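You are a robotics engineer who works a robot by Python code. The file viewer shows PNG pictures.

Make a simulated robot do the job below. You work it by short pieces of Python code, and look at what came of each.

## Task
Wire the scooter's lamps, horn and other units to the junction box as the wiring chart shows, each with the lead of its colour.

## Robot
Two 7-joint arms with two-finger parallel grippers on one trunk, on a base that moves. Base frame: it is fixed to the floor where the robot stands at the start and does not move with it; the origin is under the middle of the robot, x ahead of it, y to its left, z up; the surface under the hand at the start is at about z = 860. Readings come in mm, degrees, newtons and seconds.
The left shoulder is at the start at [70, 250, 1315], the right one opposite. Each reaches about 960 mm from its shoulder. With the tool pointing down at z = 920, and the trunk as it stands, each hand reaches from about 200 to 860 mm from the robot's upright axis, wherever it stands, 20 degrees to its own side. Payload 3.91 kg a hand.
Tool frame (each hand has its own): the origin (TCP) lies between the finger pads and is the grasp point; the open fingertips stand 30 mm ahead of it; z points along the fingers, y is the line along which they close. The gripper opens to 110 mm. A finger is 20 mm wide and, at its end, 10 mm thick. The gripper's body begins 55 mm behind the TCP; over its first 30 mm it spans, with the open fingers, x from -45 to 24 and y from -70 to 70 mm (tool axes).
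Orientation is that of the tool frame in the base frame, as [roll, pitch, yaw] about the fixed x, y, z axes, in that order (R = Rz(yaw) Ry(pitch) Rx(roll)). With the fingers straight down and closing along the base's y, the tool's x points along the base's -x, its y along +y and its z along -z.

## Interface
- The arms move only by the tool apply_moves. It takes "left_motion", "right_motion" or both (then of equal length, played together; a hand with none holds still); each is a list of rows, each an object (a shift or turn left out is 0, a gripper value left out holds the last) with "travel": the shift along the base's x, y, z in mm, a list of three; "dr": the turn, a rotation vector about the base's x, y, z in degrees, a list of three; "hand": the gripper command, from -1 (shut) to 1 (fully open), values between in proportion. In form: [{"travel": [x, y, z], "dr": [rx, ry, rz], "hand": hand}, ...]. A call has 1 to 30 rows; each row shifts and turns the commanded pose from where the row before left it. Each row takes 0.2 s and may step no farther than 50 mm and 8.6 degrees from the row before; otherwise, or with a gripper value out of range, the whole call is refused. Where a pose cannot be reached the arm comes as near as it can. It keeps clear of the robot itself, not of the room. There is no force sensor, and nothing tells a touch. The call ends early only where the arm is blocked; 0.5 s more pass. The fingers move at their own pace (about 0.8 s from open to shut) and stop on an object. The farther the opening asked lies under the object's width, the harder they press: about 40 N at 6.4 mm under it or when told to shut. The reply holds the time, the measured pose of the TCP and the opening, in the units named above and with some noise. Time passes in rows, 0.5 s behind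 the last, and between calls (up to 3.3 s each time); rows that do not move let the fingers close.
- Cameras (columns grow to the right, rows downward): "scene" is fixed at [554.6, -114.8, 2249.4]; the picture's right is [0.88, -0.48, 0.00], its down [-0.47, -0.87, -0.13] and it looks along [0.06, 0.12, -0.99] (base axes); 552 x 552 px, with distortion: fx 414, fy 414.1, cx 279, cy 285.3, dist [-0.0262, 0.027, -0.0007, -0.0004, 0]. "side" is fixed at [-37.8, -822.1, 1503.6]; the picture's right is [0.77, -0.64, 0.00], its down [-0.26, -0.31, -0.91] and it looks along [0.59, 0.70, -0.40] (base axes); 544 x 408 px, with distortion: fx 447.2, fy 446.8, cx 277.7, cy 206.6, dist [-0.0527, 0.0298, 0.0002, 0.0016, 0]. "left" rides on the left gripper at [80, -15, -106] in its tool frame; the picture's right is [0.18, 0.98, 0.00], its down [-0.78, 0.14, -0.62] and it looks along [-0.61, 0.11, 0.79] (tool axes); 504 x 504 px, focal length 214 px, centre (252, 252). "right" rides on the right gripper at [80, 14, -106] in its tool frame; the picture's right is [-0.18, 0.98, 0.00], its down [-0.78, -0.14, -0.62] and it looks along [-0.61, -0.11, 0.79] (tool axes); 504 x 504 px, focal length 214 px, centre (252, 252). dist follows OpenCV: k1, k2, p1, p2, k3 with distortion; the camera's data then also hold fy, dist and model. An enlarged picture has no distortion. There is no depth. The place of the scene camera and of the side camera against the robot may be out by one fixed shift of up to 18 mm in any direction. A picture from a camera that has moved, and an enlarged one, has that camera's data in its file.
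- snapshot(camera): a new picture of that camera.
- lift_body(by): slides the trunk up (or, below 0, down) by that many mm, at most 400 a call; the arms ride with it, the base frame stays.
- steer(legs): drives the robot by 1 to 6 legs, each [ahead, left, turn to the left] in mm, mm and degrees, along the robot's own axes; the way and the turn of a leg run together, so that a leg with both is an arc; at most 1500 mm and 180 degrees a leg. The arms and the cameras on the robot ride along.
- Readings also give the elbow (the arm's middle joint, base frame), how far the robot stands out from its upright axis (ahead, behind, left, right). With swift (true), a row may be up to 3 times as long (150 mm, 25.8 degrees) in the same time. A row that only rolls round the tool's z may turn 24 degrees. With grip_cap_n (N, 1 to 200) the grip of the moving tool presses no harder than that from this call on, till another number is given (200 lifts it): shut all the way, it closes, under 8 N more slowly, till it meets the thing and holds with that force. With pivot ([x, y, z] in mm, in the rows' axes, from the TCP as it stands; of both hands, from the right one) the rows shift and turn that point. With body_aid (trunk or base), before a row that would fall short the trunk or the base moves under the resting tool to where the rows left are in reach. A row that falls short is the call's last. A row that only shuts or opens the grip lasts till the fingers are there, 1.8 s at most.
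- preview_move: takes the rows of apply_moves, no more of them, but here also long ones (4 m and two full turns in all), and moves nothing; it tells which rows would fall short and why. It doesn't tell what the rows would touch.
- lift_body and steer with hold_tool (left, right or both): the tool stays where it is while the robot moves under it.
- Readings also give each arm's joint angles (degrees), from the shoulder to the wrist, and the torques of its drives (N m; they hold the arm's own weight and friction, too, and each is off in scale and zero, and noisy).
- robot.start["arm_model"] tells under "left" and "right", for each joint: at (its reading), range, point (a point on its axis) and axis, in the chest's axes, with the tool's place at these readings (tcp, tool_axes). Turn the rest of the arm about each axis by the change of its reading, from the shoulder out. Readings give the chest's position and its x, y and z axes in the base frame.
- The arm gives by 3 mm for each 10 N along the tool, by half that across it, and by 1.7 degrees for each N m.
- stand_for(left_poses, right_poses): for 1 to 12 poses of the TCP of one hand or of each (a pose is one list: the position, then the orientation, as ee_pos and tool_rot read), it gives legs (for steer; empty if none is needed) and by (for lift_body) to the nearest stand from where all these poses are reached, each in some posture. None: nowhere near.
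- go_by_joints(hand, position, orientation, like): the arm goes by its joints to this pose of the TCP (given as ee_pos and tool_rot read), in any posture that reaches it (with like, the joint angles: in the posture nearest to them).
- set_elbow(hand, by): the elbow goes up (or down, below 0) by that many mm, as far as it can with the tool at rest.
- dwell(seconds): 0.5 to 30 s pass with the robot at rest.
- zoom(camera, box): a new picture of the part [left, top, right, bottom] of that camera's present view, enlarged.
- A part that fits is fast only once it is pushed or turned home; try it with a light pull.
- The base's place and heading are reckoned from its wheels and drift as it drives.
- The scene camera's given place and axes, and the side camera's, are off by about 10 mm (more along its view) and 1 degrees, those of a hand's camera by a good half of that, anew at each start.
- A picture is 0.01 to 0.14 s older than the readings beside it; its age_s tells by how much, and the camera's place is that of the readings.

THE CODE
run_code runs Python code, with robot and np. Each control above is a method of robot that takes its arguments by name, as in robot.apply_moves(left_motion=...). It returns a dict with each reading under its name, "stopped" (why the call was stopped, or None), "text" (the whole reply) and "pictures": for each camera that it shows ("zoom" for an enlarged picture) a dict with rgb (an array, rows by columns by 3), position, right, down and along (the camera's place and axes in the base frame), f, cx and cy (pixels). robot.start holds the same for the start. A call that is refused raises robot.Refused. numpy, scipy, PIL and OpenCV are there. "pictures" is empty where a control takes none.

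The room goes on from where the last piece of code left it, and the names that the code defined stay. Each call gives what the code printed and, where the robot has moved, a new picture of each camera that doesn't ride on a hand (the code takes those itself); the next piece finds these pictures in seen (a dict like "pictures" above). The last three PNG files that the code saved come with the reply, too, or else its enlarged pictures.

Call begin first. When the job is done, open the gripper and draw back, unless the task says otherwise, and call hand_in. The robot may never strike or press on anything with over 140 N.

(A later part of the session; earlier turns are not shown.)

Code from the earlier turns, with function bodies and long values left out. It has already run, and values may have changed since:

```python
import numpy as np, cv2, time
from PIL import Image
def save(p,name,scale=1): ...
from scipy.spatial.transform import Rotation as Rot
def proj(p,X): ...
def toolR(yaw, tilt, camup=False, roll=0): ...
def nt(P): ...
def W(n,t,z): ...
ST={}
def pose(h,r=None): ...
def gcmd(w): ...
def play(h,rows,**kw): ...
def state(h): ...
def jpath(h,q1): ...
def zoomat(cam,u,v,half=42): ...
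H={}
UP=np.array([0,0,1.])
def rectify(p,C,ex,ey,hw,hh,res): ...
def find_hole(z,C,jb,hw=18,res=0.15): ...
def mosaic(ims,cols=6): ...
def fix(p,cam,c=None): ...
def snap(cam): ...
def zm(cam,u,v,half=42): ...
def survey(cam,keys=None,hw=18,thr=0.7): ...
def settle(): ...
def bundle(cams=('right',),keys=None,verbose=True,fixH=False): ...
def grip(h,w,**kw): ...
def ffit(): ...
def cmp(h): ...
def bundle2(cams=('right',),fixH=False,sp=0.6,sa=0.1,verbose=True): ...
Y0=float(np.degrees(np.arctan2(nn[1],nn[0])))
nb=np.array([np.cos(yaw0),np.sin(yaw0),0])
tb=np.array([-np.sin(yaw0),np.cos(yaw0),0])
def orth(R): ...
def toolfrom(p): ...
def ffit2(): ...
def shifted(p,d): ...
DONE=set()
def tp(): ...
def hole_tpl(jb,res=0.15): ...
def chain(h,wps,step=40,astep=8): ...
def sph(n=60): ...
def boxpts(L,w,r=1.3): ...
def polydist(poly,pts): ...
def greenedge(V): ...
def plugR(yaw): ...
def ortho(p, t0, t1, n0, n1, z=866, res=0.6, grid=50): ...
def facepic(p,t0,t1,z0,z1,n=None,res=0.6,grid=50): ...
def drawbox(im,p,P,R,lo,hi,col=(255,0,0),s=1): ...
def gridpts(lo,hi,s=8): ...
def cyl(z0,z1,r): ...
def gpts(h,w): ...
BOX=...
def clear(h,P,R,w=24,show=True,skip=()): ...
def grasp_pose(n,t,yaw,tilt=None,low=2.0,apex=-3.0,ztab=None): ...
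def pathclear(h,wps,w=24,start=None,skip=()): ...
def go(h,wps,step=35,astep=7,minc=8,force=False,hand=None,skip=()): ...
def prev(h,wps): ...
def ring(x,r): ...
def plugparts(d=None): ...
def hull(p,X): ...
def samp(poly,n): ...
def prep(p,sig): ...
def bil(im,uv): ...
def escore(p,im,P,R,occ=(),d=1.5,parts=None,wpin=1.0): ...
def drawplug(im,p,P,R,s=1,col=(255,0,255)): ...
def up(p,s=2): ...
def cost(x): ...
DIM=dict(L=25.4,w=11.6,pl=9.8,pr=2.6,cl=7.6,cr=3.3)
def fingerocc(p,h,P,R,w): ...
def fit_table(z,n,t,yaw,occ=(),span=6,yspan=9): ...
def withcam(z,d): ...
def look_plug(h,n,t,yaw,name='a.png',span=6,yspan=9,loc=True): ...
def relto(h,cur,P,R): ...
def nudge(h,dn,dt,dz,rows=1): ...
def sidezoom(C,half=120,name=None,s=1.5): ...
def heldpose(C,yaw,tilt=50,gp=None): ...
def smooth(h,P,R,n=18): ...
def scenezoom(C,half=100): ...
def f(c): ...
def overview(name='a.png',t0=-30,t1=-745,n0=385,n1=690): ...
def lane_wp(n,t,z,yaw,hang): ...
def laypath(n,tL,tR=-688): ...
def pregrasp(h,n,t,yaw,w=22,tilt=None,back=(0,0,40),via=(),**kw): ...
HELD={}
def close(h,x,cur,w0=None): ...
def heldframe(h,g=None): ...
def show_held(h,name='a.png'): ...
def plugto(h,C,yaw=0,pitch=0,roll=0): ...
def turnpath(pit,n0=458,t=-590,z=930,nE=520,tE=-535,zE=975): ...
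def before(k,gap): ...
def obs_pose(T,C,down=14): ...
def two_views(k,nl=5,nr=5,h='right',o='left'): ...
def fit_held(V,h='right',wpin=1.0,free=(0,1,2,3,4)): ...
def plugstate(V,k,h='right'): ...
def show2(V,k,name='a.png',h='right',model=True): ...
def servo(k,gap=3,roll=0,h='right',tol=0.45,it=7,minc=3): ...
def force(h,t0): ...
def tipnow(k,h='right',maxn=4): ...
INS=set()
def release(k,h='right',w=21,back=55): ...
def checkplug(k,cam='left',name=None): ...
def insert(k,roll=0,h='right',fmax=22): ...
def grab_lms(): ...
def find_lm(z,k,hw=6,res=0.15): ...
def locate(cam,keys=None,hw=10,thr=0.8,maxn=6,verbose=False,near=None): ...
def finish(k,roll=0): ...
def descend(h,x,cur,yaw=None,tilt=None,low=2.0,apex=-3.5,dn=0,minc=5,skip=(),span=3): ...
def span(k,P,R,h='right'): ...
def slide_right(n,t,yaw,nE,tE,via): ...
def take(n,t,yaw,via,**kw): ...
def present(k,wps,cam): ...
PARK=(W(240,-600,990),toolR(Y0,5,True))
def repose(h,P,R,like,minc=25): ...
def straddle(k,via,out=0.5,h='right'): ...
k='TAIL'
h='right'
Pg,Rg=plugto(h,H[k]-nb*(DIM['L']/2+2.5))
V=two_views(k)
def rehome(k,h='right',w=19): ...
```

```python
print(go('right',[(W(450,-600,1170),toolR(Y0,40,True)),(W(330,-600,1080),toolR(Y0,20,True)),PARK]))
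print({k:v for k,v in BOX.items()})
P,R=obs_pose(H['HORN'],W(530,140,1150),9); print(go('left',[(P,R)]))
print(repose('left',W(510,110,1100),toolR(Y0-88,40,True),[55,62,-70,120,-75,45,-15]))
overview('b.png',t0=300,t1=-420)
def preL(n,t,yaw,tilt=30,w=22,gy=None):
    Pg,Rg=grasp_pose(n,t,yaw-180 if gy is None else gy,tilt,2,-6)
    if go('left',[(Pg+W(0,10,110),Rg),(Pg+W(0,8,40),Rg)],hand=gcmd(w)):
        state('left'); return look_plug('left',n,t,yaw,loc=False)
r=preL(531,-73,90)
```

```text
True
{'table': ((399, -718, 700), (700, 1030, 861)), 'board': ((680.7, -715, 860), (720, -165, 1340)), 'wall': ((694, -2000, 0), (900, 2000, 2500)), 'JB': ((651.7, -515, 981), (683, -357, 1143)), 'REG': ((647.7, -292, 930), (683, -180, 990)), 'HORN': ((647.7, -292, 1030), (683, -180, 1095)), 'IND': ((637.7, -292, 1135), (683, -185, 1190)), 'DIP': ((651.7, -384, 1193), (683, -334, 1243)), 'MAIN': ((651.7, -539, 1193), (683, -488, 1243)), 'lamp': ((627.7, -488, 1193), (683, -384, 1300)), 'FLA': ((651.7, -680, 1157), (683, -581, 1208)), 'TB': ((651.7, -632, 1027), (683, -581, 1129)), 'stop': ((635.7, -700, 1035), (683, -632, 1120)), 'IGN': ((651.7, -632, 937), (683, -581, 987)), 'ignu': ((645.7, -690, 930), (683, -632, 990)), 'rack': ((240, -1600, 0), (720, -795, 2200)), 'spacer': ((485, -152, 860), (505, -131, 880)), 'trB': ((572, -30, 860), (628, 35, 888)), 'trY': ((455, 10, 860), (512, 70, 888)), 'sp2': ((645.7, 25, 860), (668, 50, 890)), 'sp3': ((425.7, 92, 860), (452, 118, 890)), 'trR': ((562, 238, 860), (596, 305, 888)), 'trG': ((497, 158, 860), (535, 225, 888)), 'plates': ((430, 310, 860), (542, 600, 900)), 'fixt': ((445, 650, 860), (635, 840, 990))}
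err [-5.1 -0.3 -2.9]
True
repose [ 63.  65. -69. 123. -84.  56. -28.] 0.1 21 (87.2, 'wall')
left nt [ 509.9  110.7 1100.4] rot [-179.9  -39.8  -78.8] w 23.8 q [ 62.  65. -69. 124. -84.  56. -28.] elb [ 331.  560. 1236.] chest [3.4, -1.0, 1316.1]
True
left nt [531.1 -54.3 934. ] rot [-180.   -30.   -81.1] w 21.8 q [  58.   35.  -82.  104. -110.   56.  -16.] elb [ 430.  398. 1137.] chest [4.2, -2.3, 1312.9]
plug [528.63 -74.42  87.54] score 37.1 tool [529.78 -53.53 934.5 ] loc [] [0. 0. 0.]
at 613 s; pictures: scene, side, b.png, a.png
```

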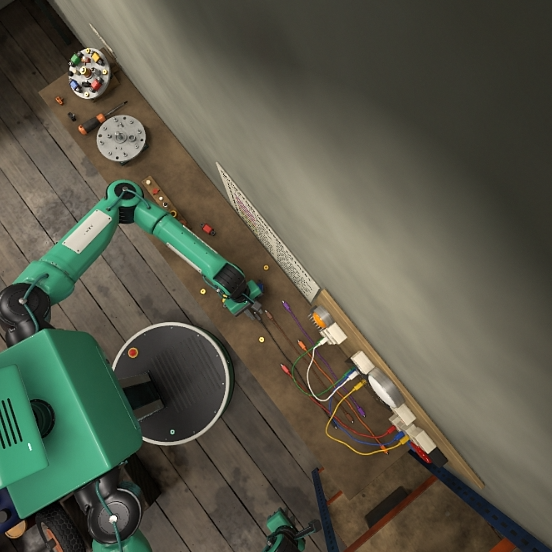

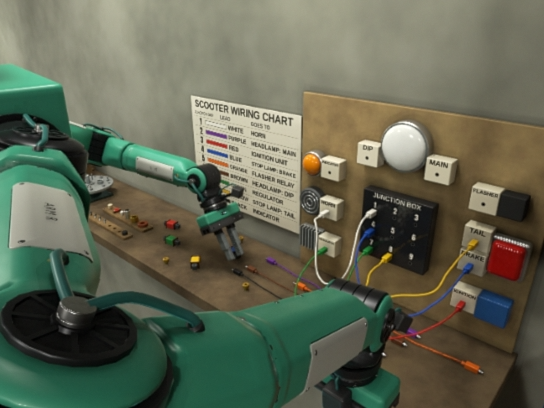

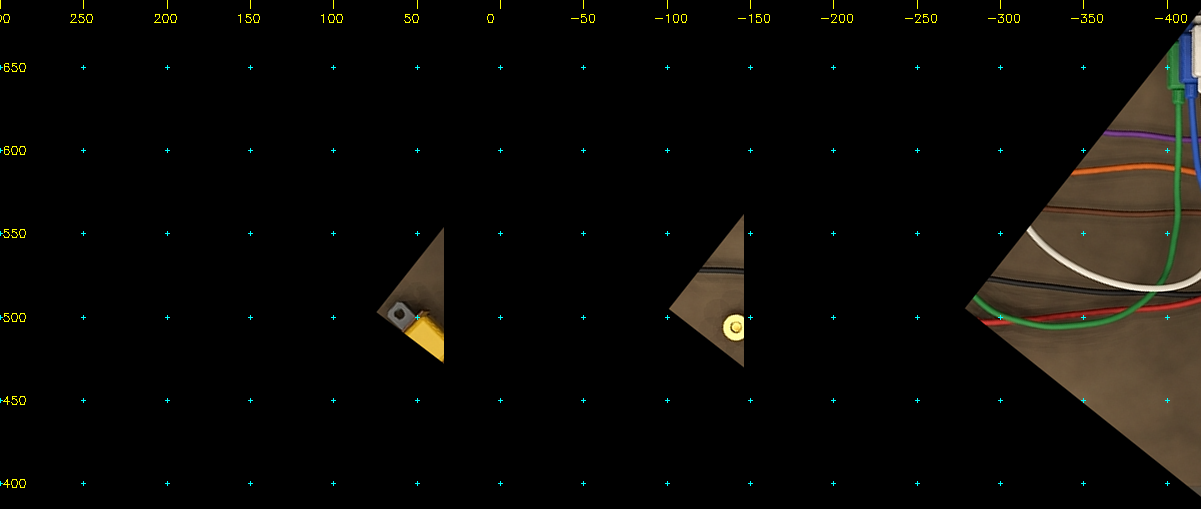

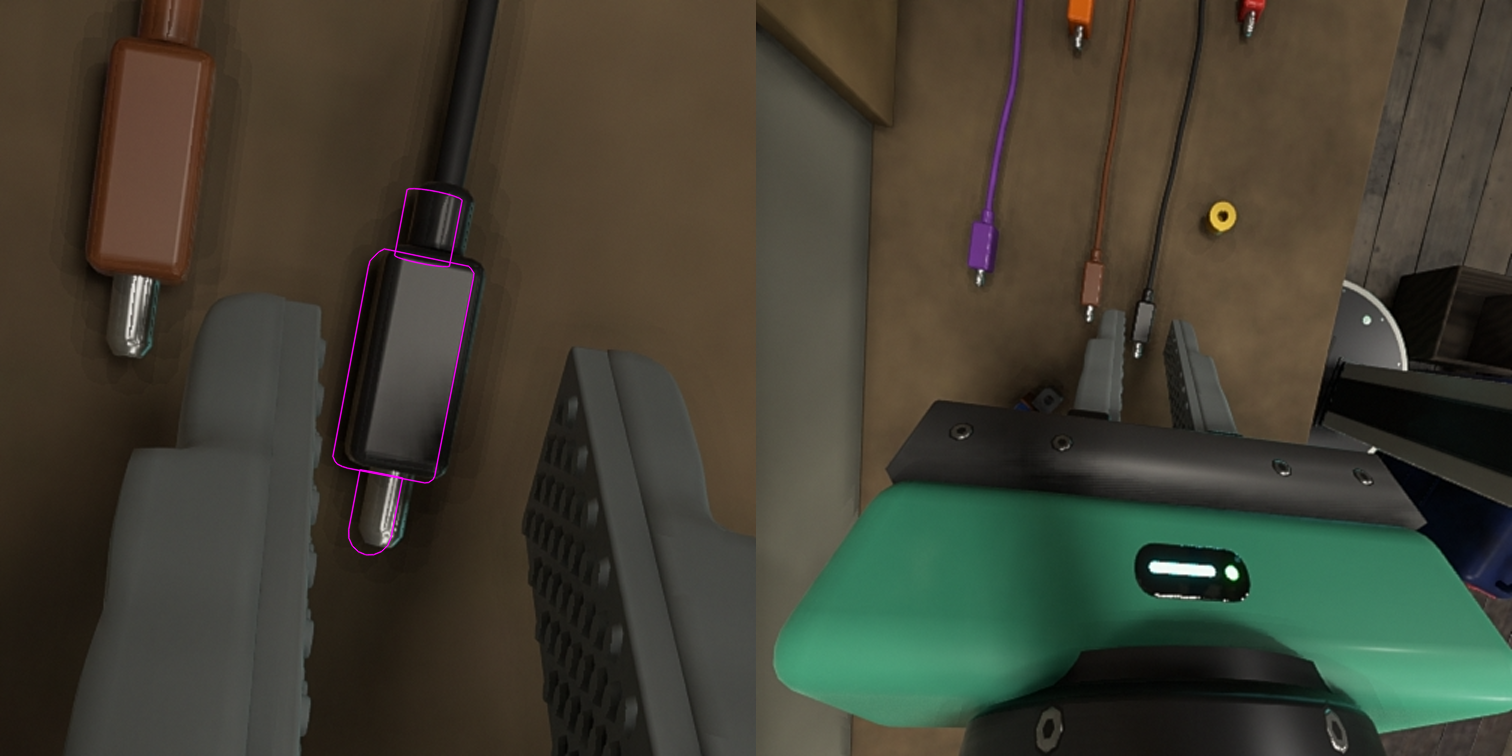

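```python
r=descend('left',*r,yaw=-92,tilt=30,low=2,apex=-6,dn=-0.8); close('left',*r); show_held('left','b.png')
```

```text
plug [527.24 -75.33  87.74] score 37.8 tool [528.91 -61.96 906.28] loc [] [0. 0. 0.]
plug [528.28 -75.86  87.61] score 39.9 tool [526.94 -63.09 891.77] loc [] [0. 0. 0.]
plug [529.24 -73.93  87.68] score 37.9 tool [529.53 -63.25 894.33] loc [] [0. 0. 0.]
plug [529.78 -74.91  87.7 ] score 39.1 tool [528.96 -60.76 892.9 ] loc [] [0. 0. 0.]
grasp err [-0.46  1.83 -0.88]
width 11.0
held [-0.92  0.   29.84 60.    0.    0.  ]
at 618 s; pictures: scene, side, a.png, b.png
```

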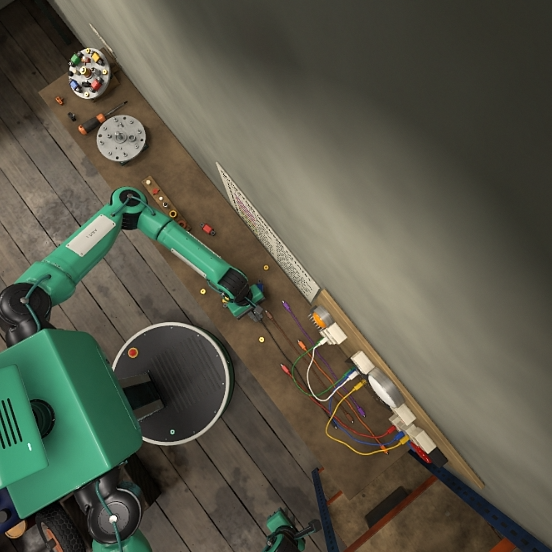

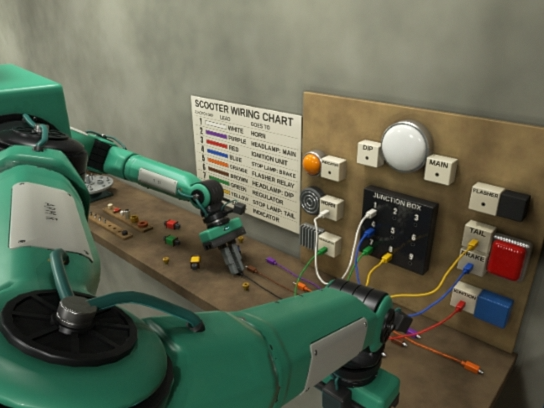

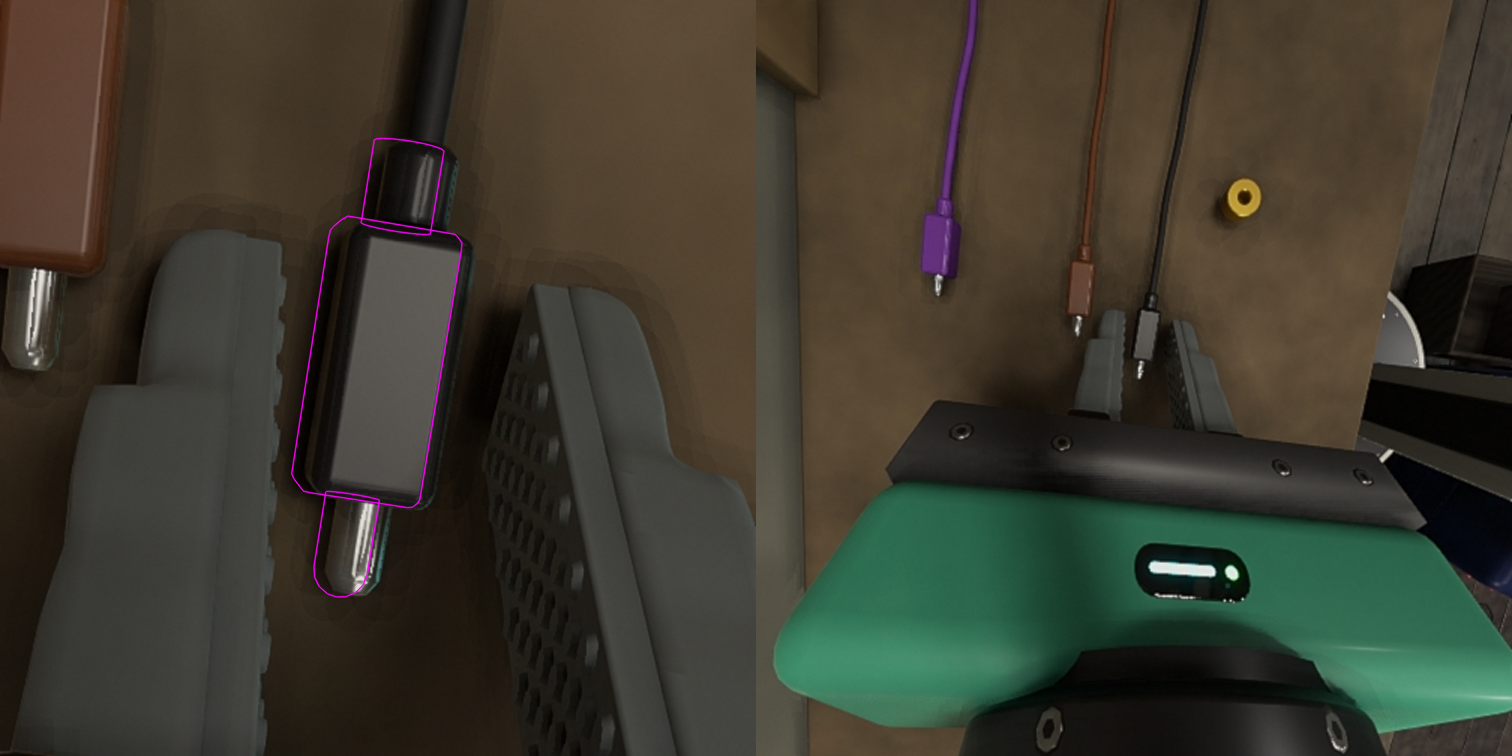

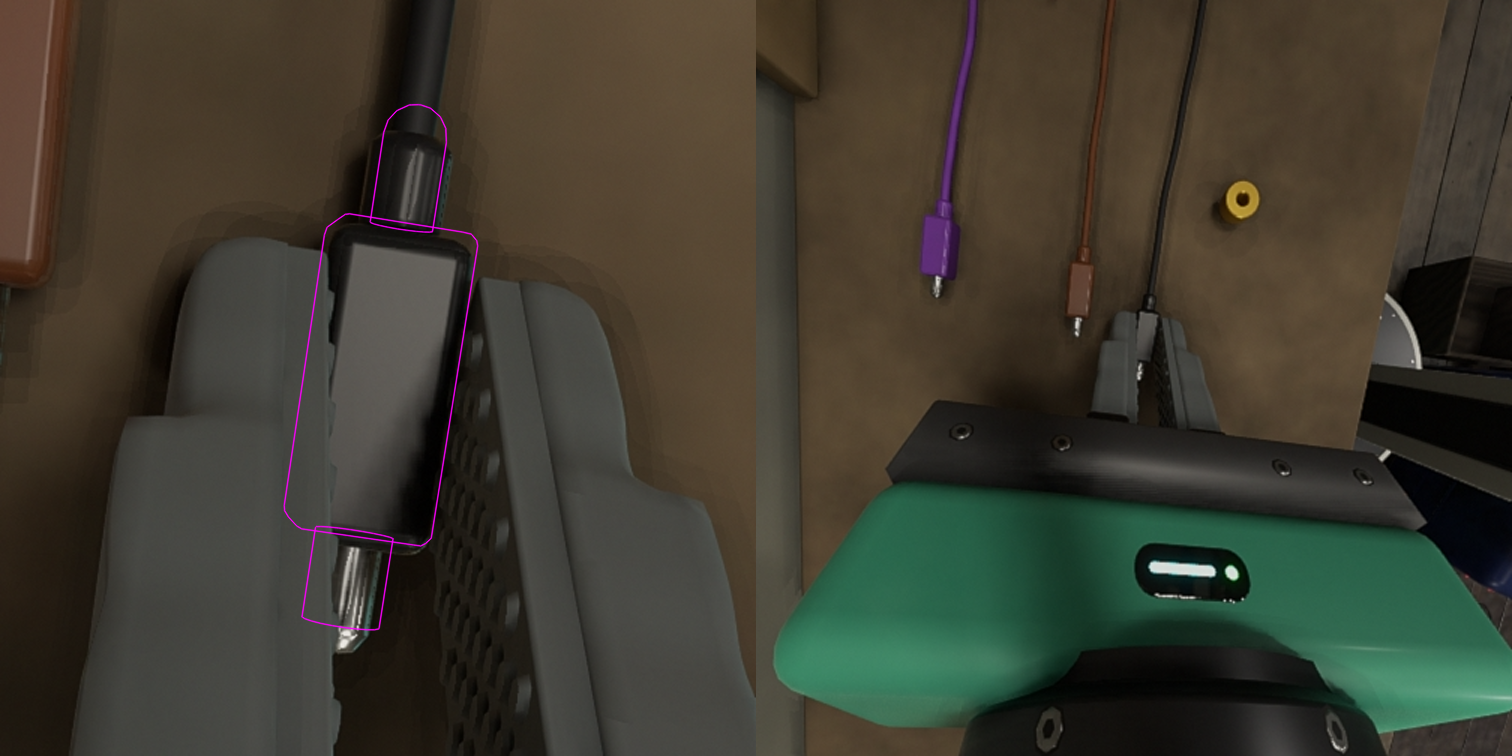

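```python
wps=[plugto('left',W(532,-60,900),-91),plugto('left',W(538,-10,925),-90),plugto('left',W(541,50,945),-90)]
print(go('left',wps,step=12)); overview('a.png'); save(snap('left'),'b.png',1.5)
```

```text
True
at 622 s; pictures: scene, side, a.png, b.png
```

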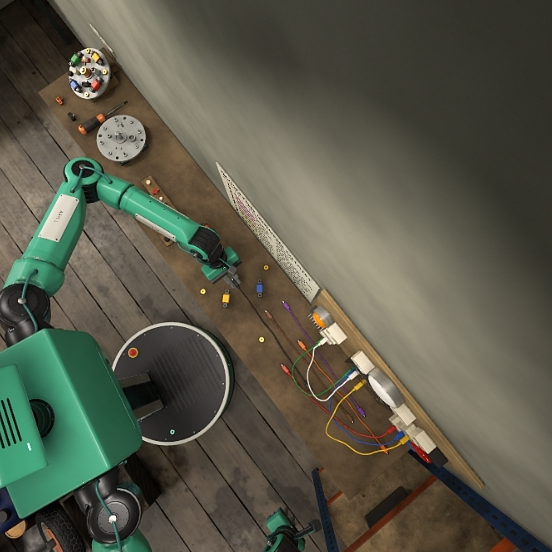

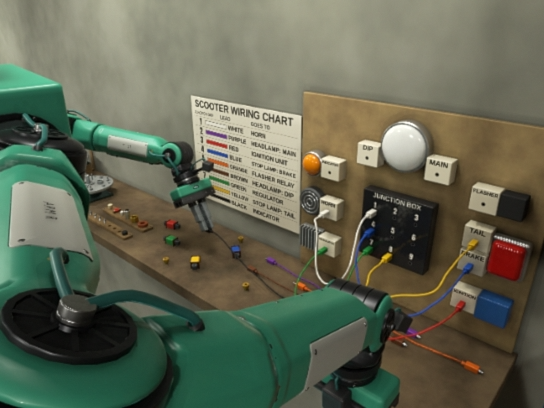

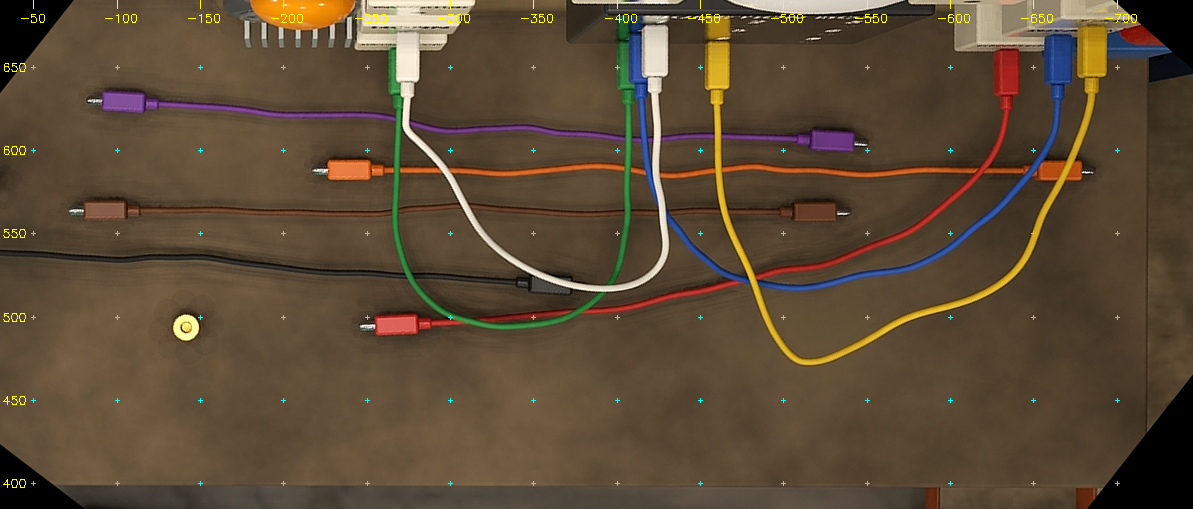

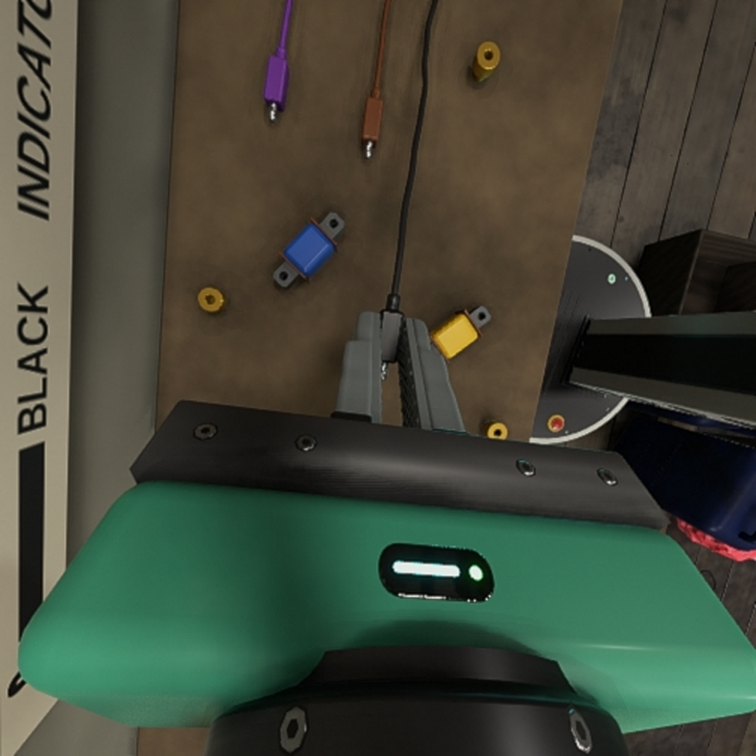

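```python
wps=[plugto('left',W(543,120,985),-90),plugto('left',W(544,160,1040),-90,-5)]
print(go('left',wps,step=14)); overview('a.png')
```

```text
True
at 624 s; pictures: scene, side, a.png
```

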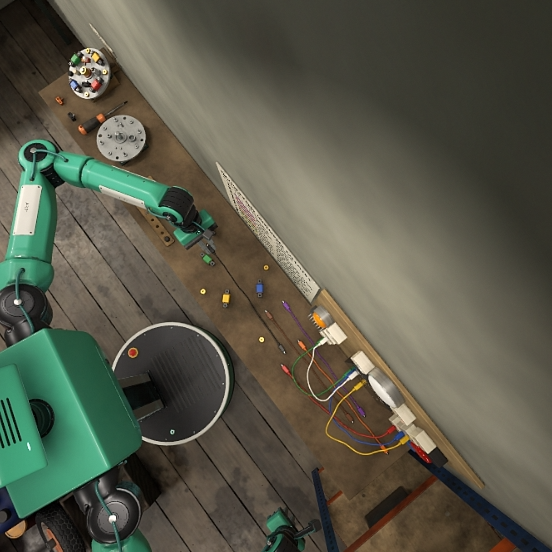

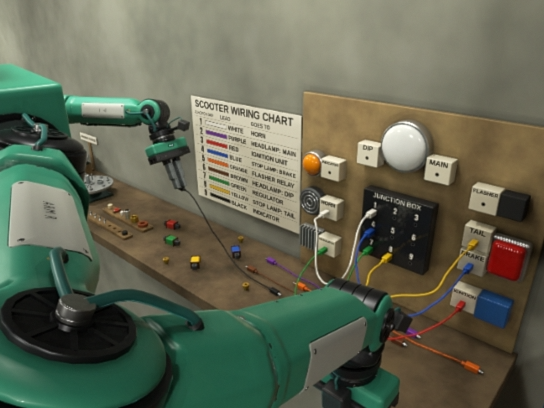

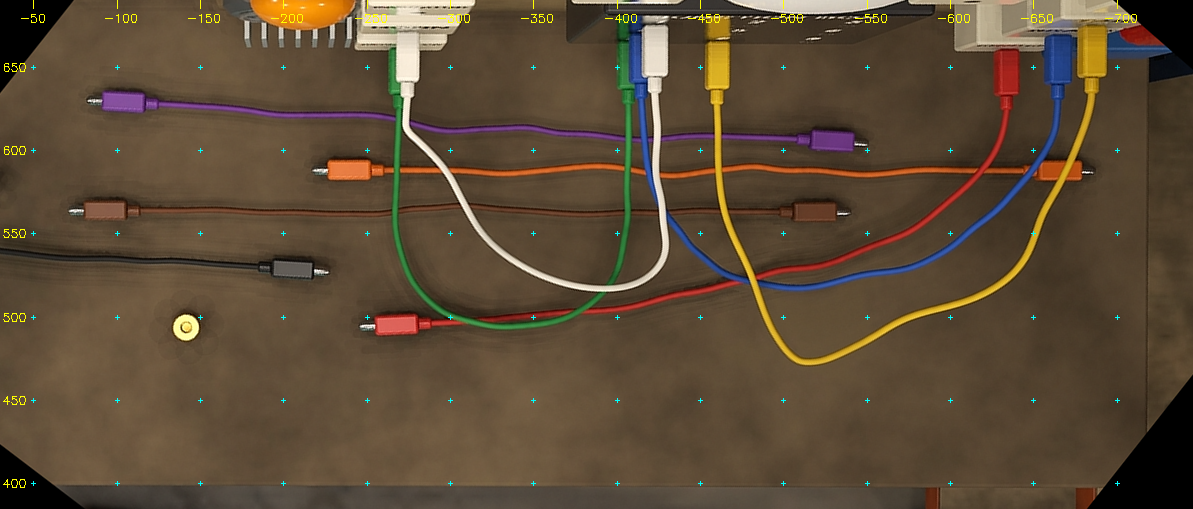

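```python
path=[(540,110,1105,0),(536,40,1172,5),(532,-50,1222,10),(530,-130,1245,16),(529,-178,1250,20)]
print(go('left',[plugto('left',W(n,t,z),-90,p) for n,t,z,p in path],step=25))
print(smooth('left',*plugto('left',W(529,-180,1285),-90,20),n=14))
print(smooth('left',*plugto('left',W(529,-180,1335),-90,20),n=12))
robot.dwell(seconds=3); sidezoom(W(500,-220,1050),130,'a.png')
```

```text
True
True
True
at 638 s; pictures: scene, side, a.png
```

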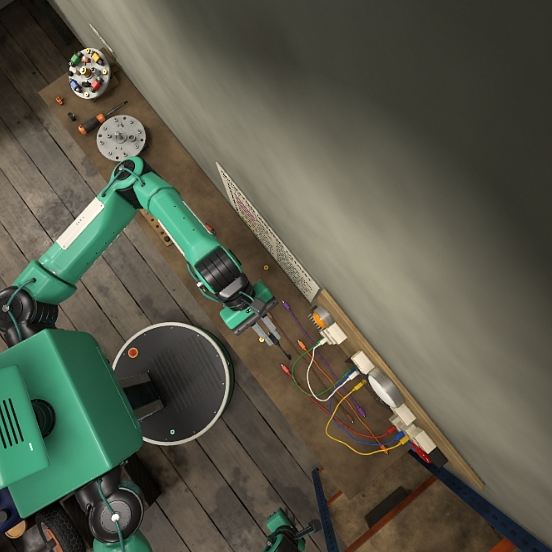

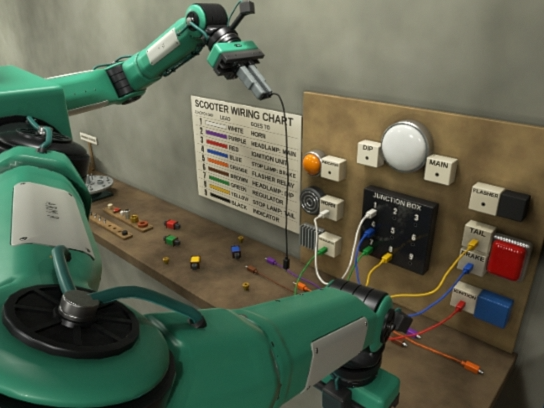

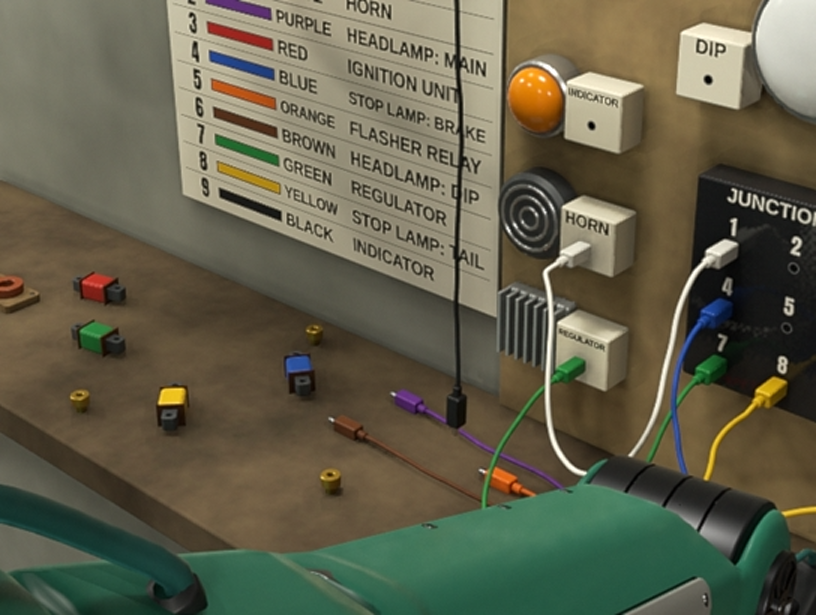

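```python
print(smooth('left',*plugto('left',W(430,-180,1335),-90,20),n=18))
print(smooth('left',*plugto('left',W(430,-350,1335),-90,28),n=22))
print(smooth('left',*plugto('left',W(432,-555,1315),-90,35),n=22))
robot.dwell(seconds=6)
def swingpics(t,n=438,z=915,name='a.png'):
    ims=[]
    for i in range(3):
        zz=sidezoom(W(n,t,z),45); im=up(zz,0.9)
        for tt in (t+40,t+20,t,t-20,t-40):
            for q in (861,900,940):
                u,v=proj(zz,W(n,tt,q))*0.9; cv2.circle(im,(int(u),int(v)),2,(0,255,255),-1)
        ims.append(im); robot.dwell(seconds=0.5)
    Image.fromarray(np.hstack(ims)).save(name)
swingpics(-600)
```

```text
True
True
True
at 660 s; pictures: scene, side, a.png
```

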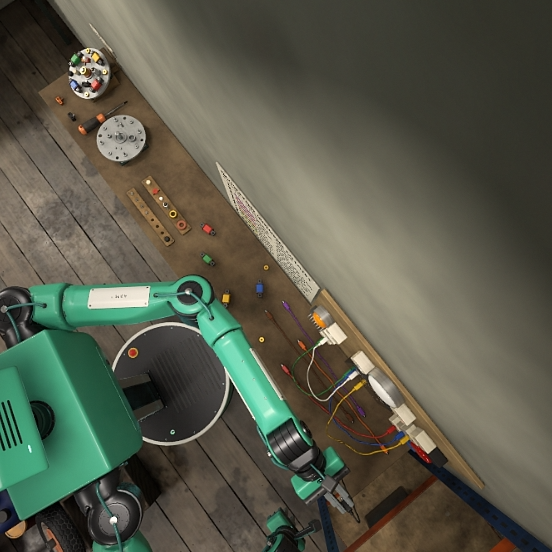

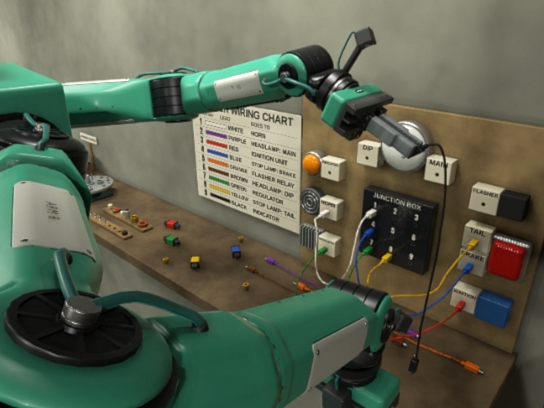

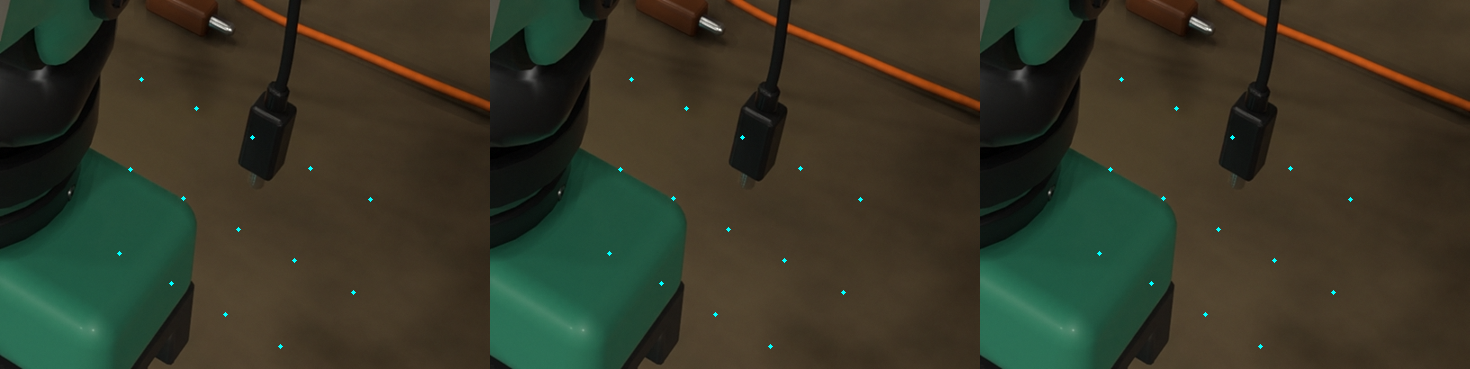

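```python
def laydown(n0=433,n1=440,dt=0,tend=-160):
    if not smooth('left',*plugto('left',W(n0,-555+dt,1256),-90,35),n=12): return False
    path=[(-515,1228,28),(-440,1170,20),(-350,1090,10),(-270,1000,3),(-205,920,0),(-172,888,0)]
    wps=[plugto('left',W(n0+(n1-n0)*i/5,t+dt,z),-90,p) for i,(t,z,p) in enumerate(path)]
    if not go('left',wps,step=30): return False
    if not go('left',[plugto('left',W(n1,tend+dt,872),-90,0)],step=10): return False
    p=snap('left'); P,R=toolfrom(p); c=P+R@heldframe('left')[0]; print(nt(c)); nudge('left',0,0,868.5-c[2]); return True
def letgo():
    grip('left',24); P,R=pose('left'); print(go('left',[(P+W(0,15,60),R)],step=18))
    print(go('left',[(W(470,60,1060),toolR(Y0-80,50,True))]))
print(laydown()); overview('a.png')
```

```text
[ 440.14 -157.92  874.66]
True
at 669 s; pictures: scene, side, a.png
```

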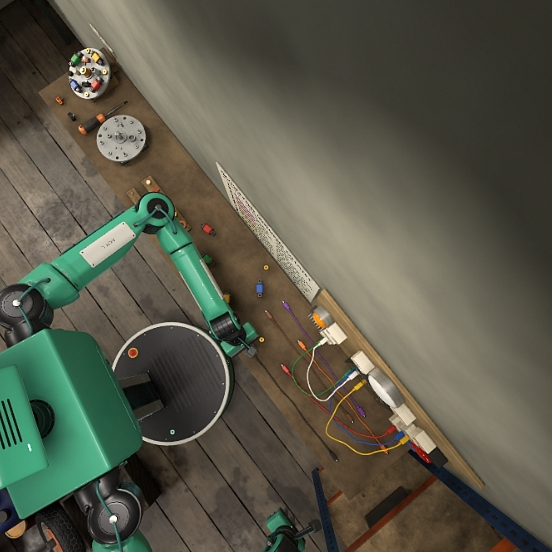

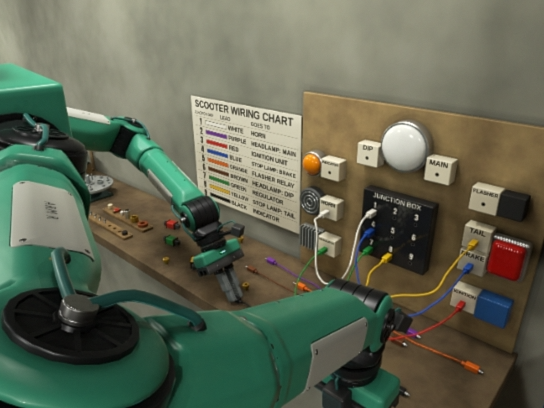

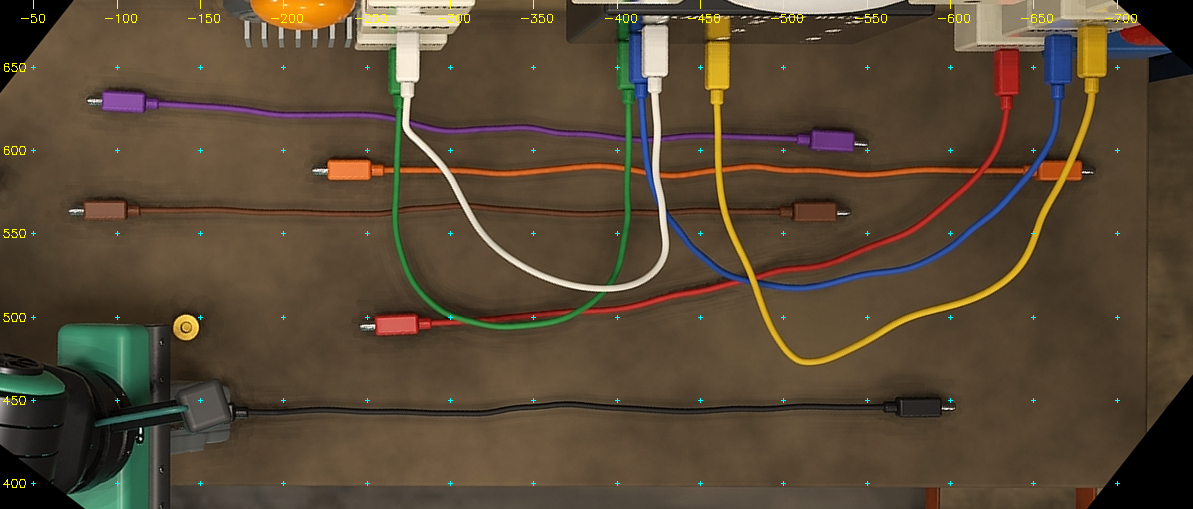

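```python
letgo()
P,R=obs_pose(H['J9'],W(520,-20,1120),5); print(go('left',[(P,R)])); state('left')
def cmask(rgb,c):
    hsv=cv2.cvtColor(np.ascontiguousarray(rgb),cv2.COLOR_RGB2HSV).astype(int); h,s,v=hsv[...,0]*2,hsv[...,1],hsv[...,2]
    m={'yellow':(h>38)&(h<58)&(s>170)&(v>105),'blue':(h>205)&(h<235)&(s>150)&(v>70),'green':(h>110)&(h<150)&(s>130)&(v>60),
       'red':((h>345)|(h<8))&(s>150)&(v>90),'white':(s<50)&(v>150),'orange':(h>14)&(h<30)&(s>190)&(v>120),'purple':(h>265)&(h<300)&(s>110)&(v>60)}[c]
    return cv2.dilate(m.astype(np.uint8),np.ones((5,5),np.uint8))>0
def carve(views,c,box=((430,625),(-700,-230),(862,1230))):
    g=np.stack(np.meshgrid(*[np.arange(a,b,3.) for a,b in box],indexing='ij'),-1).reshape(-1,3); X=g[:,:1]*nb+g[:,1:2]*tb+g[:,2:]*UP
    for z in views:
        m=cmask(z['rgb'],c); uv=np.round(proj(z,X)).astype(int); ins=(uv[:,0]>=0)&(uv[:,0]<m.shape[1])&(uv[:,1]>=0)&(uv[:,1]<m.shape[0])
        ok=np.zeros(len(X),bool); ok[ins]=m[uv[ins,1],uv[ins,0]]; X=X[ok]; g=g[ok]
    return g
pl,dl,kl=locate('left',near=H['J5'],maxn=4,thr=0.72)
zl=shifted(zm('left',*proj(pl,W(540,-480,1000)),110),dl); zs=scenezoom(W(560,-470,1000),85); zd=sidezoom(W(560,-470,1000),105)
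Image.fromarray(np.hstack([zl['rgb'][:500],zs['rgb'][:500]])).save('a.png'); Image.fromarray(zd['rgb']).save('b.png')
for c in ('yellow','blue','white','green'):
    g=carve([zl,zs],c); print(c,len(g))
    for t in np.arange(-640,-260,30):
        s=g[np.abs(g[:,1]-t)<6]
        if len(s): print('   ',t,s.min(0)[[0,2]],s.max(0)[[0,2]])
```

```text
True
True
True
left nt [ 520.1 -120.  1027.6] rot [178.1 -81.  -66. ] w 23.8 q [  46.   38.  -77.  109. -136.    6.   10.] elb [ 384.  423. 1091.] chest [3.2, -2.2, 1314.2]
yellow 2007
    -640 [568. 940.] [595. 949.]
    -610 [520. 955.] [ 622. 1099.]
    -580 [508. 964.] [ 538. 1051.]
    -550 [499. 973.] [ 514. 1036.]
    -520 [484. 985.] [ 502. 1027.]
    -490 [475. 997.] [ 484. 1015.]
    -460 [ 487. 1000.] [ 523. 1039.]
    -430 [ 532. 1000.] [ 622. 1090.]
blue 1722
    -610 [562. 940.] [ 622. 1048.]
    -580 [535. 928.] [ 565. 1012.]
    -550 [526. 937.] [538. 985.]
    -520 [520. 946.] [529. 982.]
    -490 [517. 952.] [523. 979.]
    -460 [520. 967.] [523. 988.]
    -430 [526. 982.] [ 541. 1021.]
    -400 [ 550. 1018.] [ 580. 1057.]
white 2160
    -640 [580. 994.] [ 583. 1006.]
    -490 [ 559. 1021.] [ 595. 1063.]
    -400 [517. 928.] [ 622. 1063.]
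    -370 [514. 946.] [ 523. 1003.]
    -340 [520. 955.] [ 532. 1033.]
    -310 [535. 973.] [ 556. 1063.]
    -280 [ 568. 1033.] [ 592. 1123.]
green 917
    -370 [499. 895.] [511. 931.]
    -340 [496. 907.] [499. 922.]
    -310 [499. 928.] [502. 946.]
    -280 [508. 895.] [526. 988.]
at 674 s; pictures: scene, side, a.png, b.png
```

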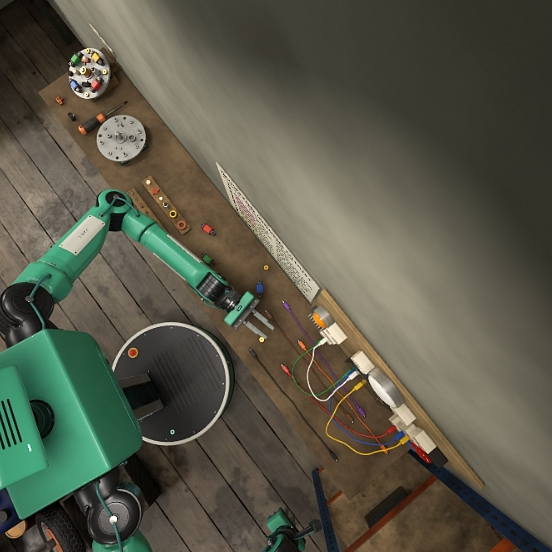

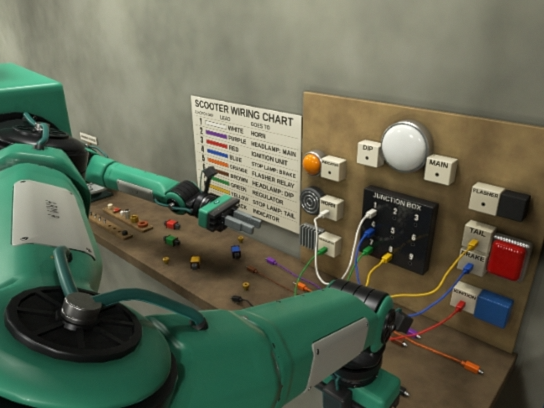

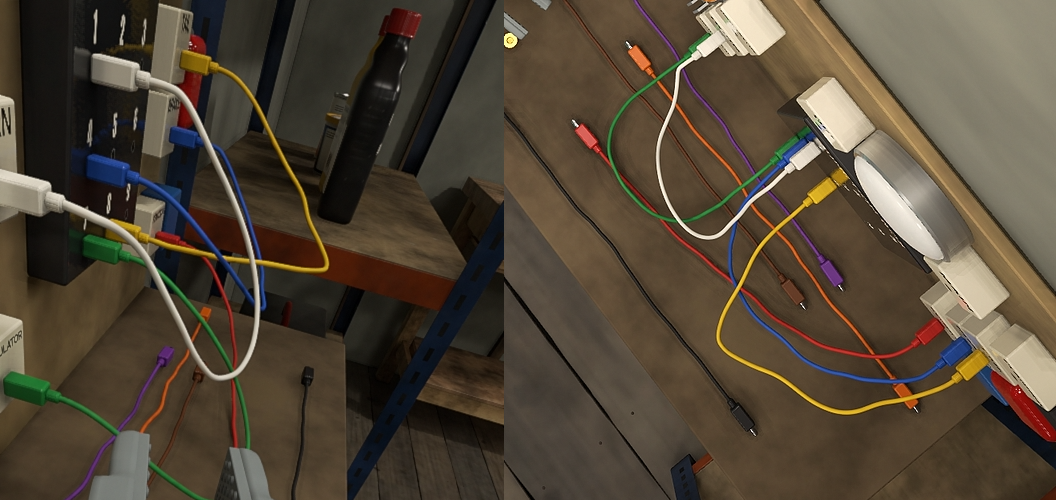

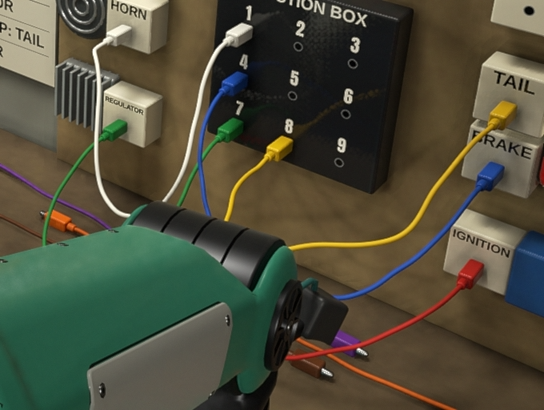

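```python
from scipy.spatial import cKDTree
def poly(pts):
    pts=np.array(pts,float); out=[]
    for a,b in zip(pts[:-1],pts[1:]):
        out+=list(np.linspace(a,b,int(np.linalg.norm(b-a)/3)+2))
    return np.array(out)
CAB={'yellow':poly([(618,-436,1000),(550,-437,1000),(505,-458,1005),(477,-483,1006),(493,-520,1005),(506,-550,1005),(520,-585,1015),(560,-608,1060),(595,-608,1090),(618,-606,1095)]),
     'blue':poly([(618,-388,1046),(570,-396,1035),(533,-430,1000),(521,-460,977),(520,-490,965),(524,-520,963),(532,-550,965),(550,-580,980),(585,-605,1025),(618,-606,1043)]),
     'white':poly([(618,-388,1092),(580,-390,1080),(540,-400,1025),(518,-385,975),(520,-355,965),(540,-312,990),(580,-280,1040),(618,-266,1054)]),
     'green':poly([(618,-388,1000),(570,-388,980),(520,-380,930),(497,-340,910),(505,-290,915),(550,-266,935),(618,-266,954)])}
for nm,z in (('a',zl),('b',zs)):
    im=up(z,1.5)
    for c,X in CAB.items():
        for uv in proj(z,X[:,:1]*nb+X[:,1:2]*tb+X[:,2:]*UP)[::2]*1.5: cv2.circle(im,(int(uv[0]),int(uv[1])),1,(255,0,255),-1)
    Image.fromarray(im).save(nm+'.png')
```

```text
at 674 s; pictures: a.png, b.png
```

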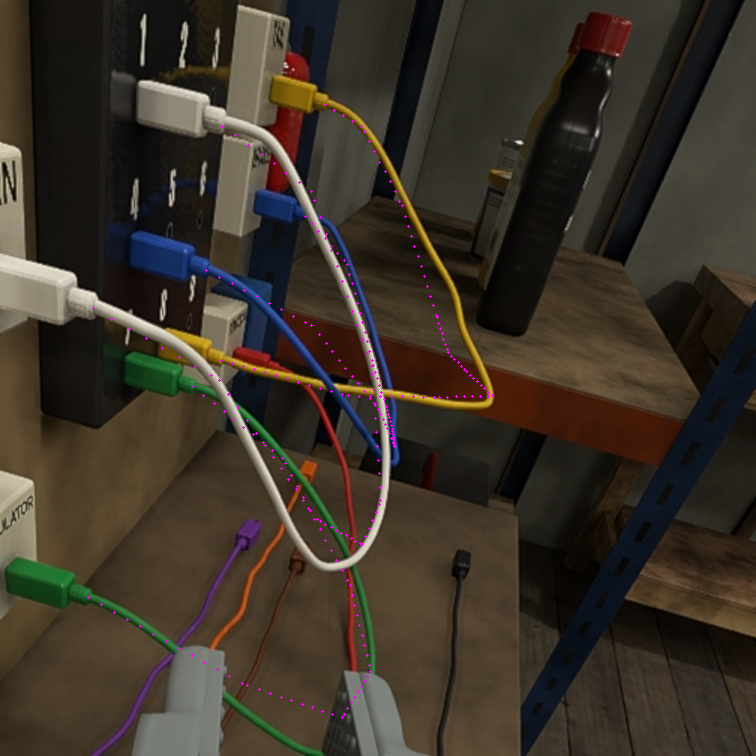

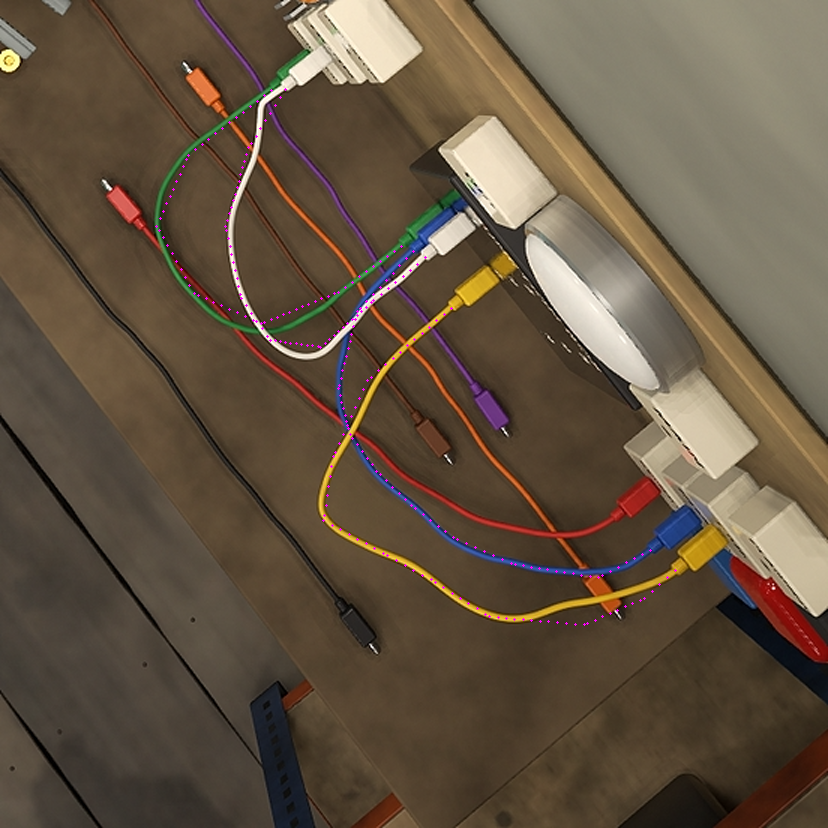

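```python
CAB['yellow']=poly([(618,-436,1000),(550,-437,997),(505,-452,998),(477,-483,1003),(493,-520,1015),(506,-550,1025),(518,-582,1042),(555,-598,1072),(595,-606,1092),(618,-606,1095)])
MM=np.array([nb,tb,UP])
def cabd(h,P,R,w=22):
    out=(1e9,)
    for nm,X in gpts(h,w).items():
        T=cKDTree((P+X@R.T)@MM.T)
        for c,Y in CAB.items():
            d=T.query(Y)[0].min()
            if d<out[0]: out=(round(float(d)),nm,c)
    return out
def cabpath(h,wps,start=None,w=22):
    P0,R0=start or pose(h); res=[]
    for P,R in wps:
        rv=Rot.from_matrix(R@R0.T).as_rotvec(); n=max(2,int(max(np.linalg.norm(P-P0)/8,np.degrees(np.linalg.norm(rv))/4)))
        res.append(min(cabd(h,P0+(P-P0)*s,Rot.from_rotvec(rv*s).as_matrix()@R0,w) for s in np.linspace(0,1,n+1)[1:])); P0,R0=P,R
    return res
for gy in (-90,-80,-70,-60):
    Pg,Rg=grasp_pose(446,-581,gy,50); print(gy,[cabd('right',Pg+UP*d,Rg) for d in (0,12,25,40,70,100)])
```

```text
-90 [(5, 'wrist', 'yellow'), (2, 'wrist', 'yellow'), (3, 'body', 'yellow'), (2, 'body', 'yellow'), (1, 'body', 'yellow'), (2, 'body', 'yellow')]
-80 [(18, 'wrist', 'yellow'), (13, 'wrist', 'yellow'), (3, 'body', 'yellow'), (0, 'body', 'yellow'), (2, 'body', 'yellow'), (1, 'body', 'yellow')]
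-70 [(24, 'body', 'yellow'), (13, 'body', 'yellow'), (5, 'body', 'yellow'), (3, 'body', 'yellow'), (3, 'body', 'yellow'), (3, 'body', 'yellow')]
-60 [(33, 'body', 'yellow'), (25, 'body', 'yellow'), (19, 'body', 'yellow'), (16, 'body', 'yellow'), (13, 'body', 'yellow'), (18, 'body', 'yellow')]
at 674 s; pictures: none, as the robot has not moved
```

```python
Pg,Rg=grasp_pose(446,-581,-60,50); pre=Pg+UP*35-plugR(-60)[:,0]*6
wps=[(W(370,-590,1000),toolR(Y0-35,30,True)),(W(410,-570,960),toolR(Y0-55,46,True)),(pre,Rg)]
print(cabpath('right',wps,w=30))
if go('right',wps,hand=gcmd(30)):
    state('right'); r=look_plug('right',446,-581,-90,loc=False); save(snap('left'),'b.png',1.5)
```

```text
[(105, 'body', 'yellow'), (42, 'body', 'yellow'), (17, 'body', 'yellow')]
right nt [ 434.3 -559.4  925.4] rot [179.8 -50.  -50.5] w 29.4 q [  70.   68. -110.  114. -164.   81.  123.] elb [ 125. -641. 1246.] chest [4.7, -0.4, 1313.3]
plug [ 444.27 -580.13  -89.59] score 34.9 tool [ 434.29 -559.59  925.29] loc [] [0. 0. 0.]
at 677 s; pictures: scene, side, a.png, b.png
```

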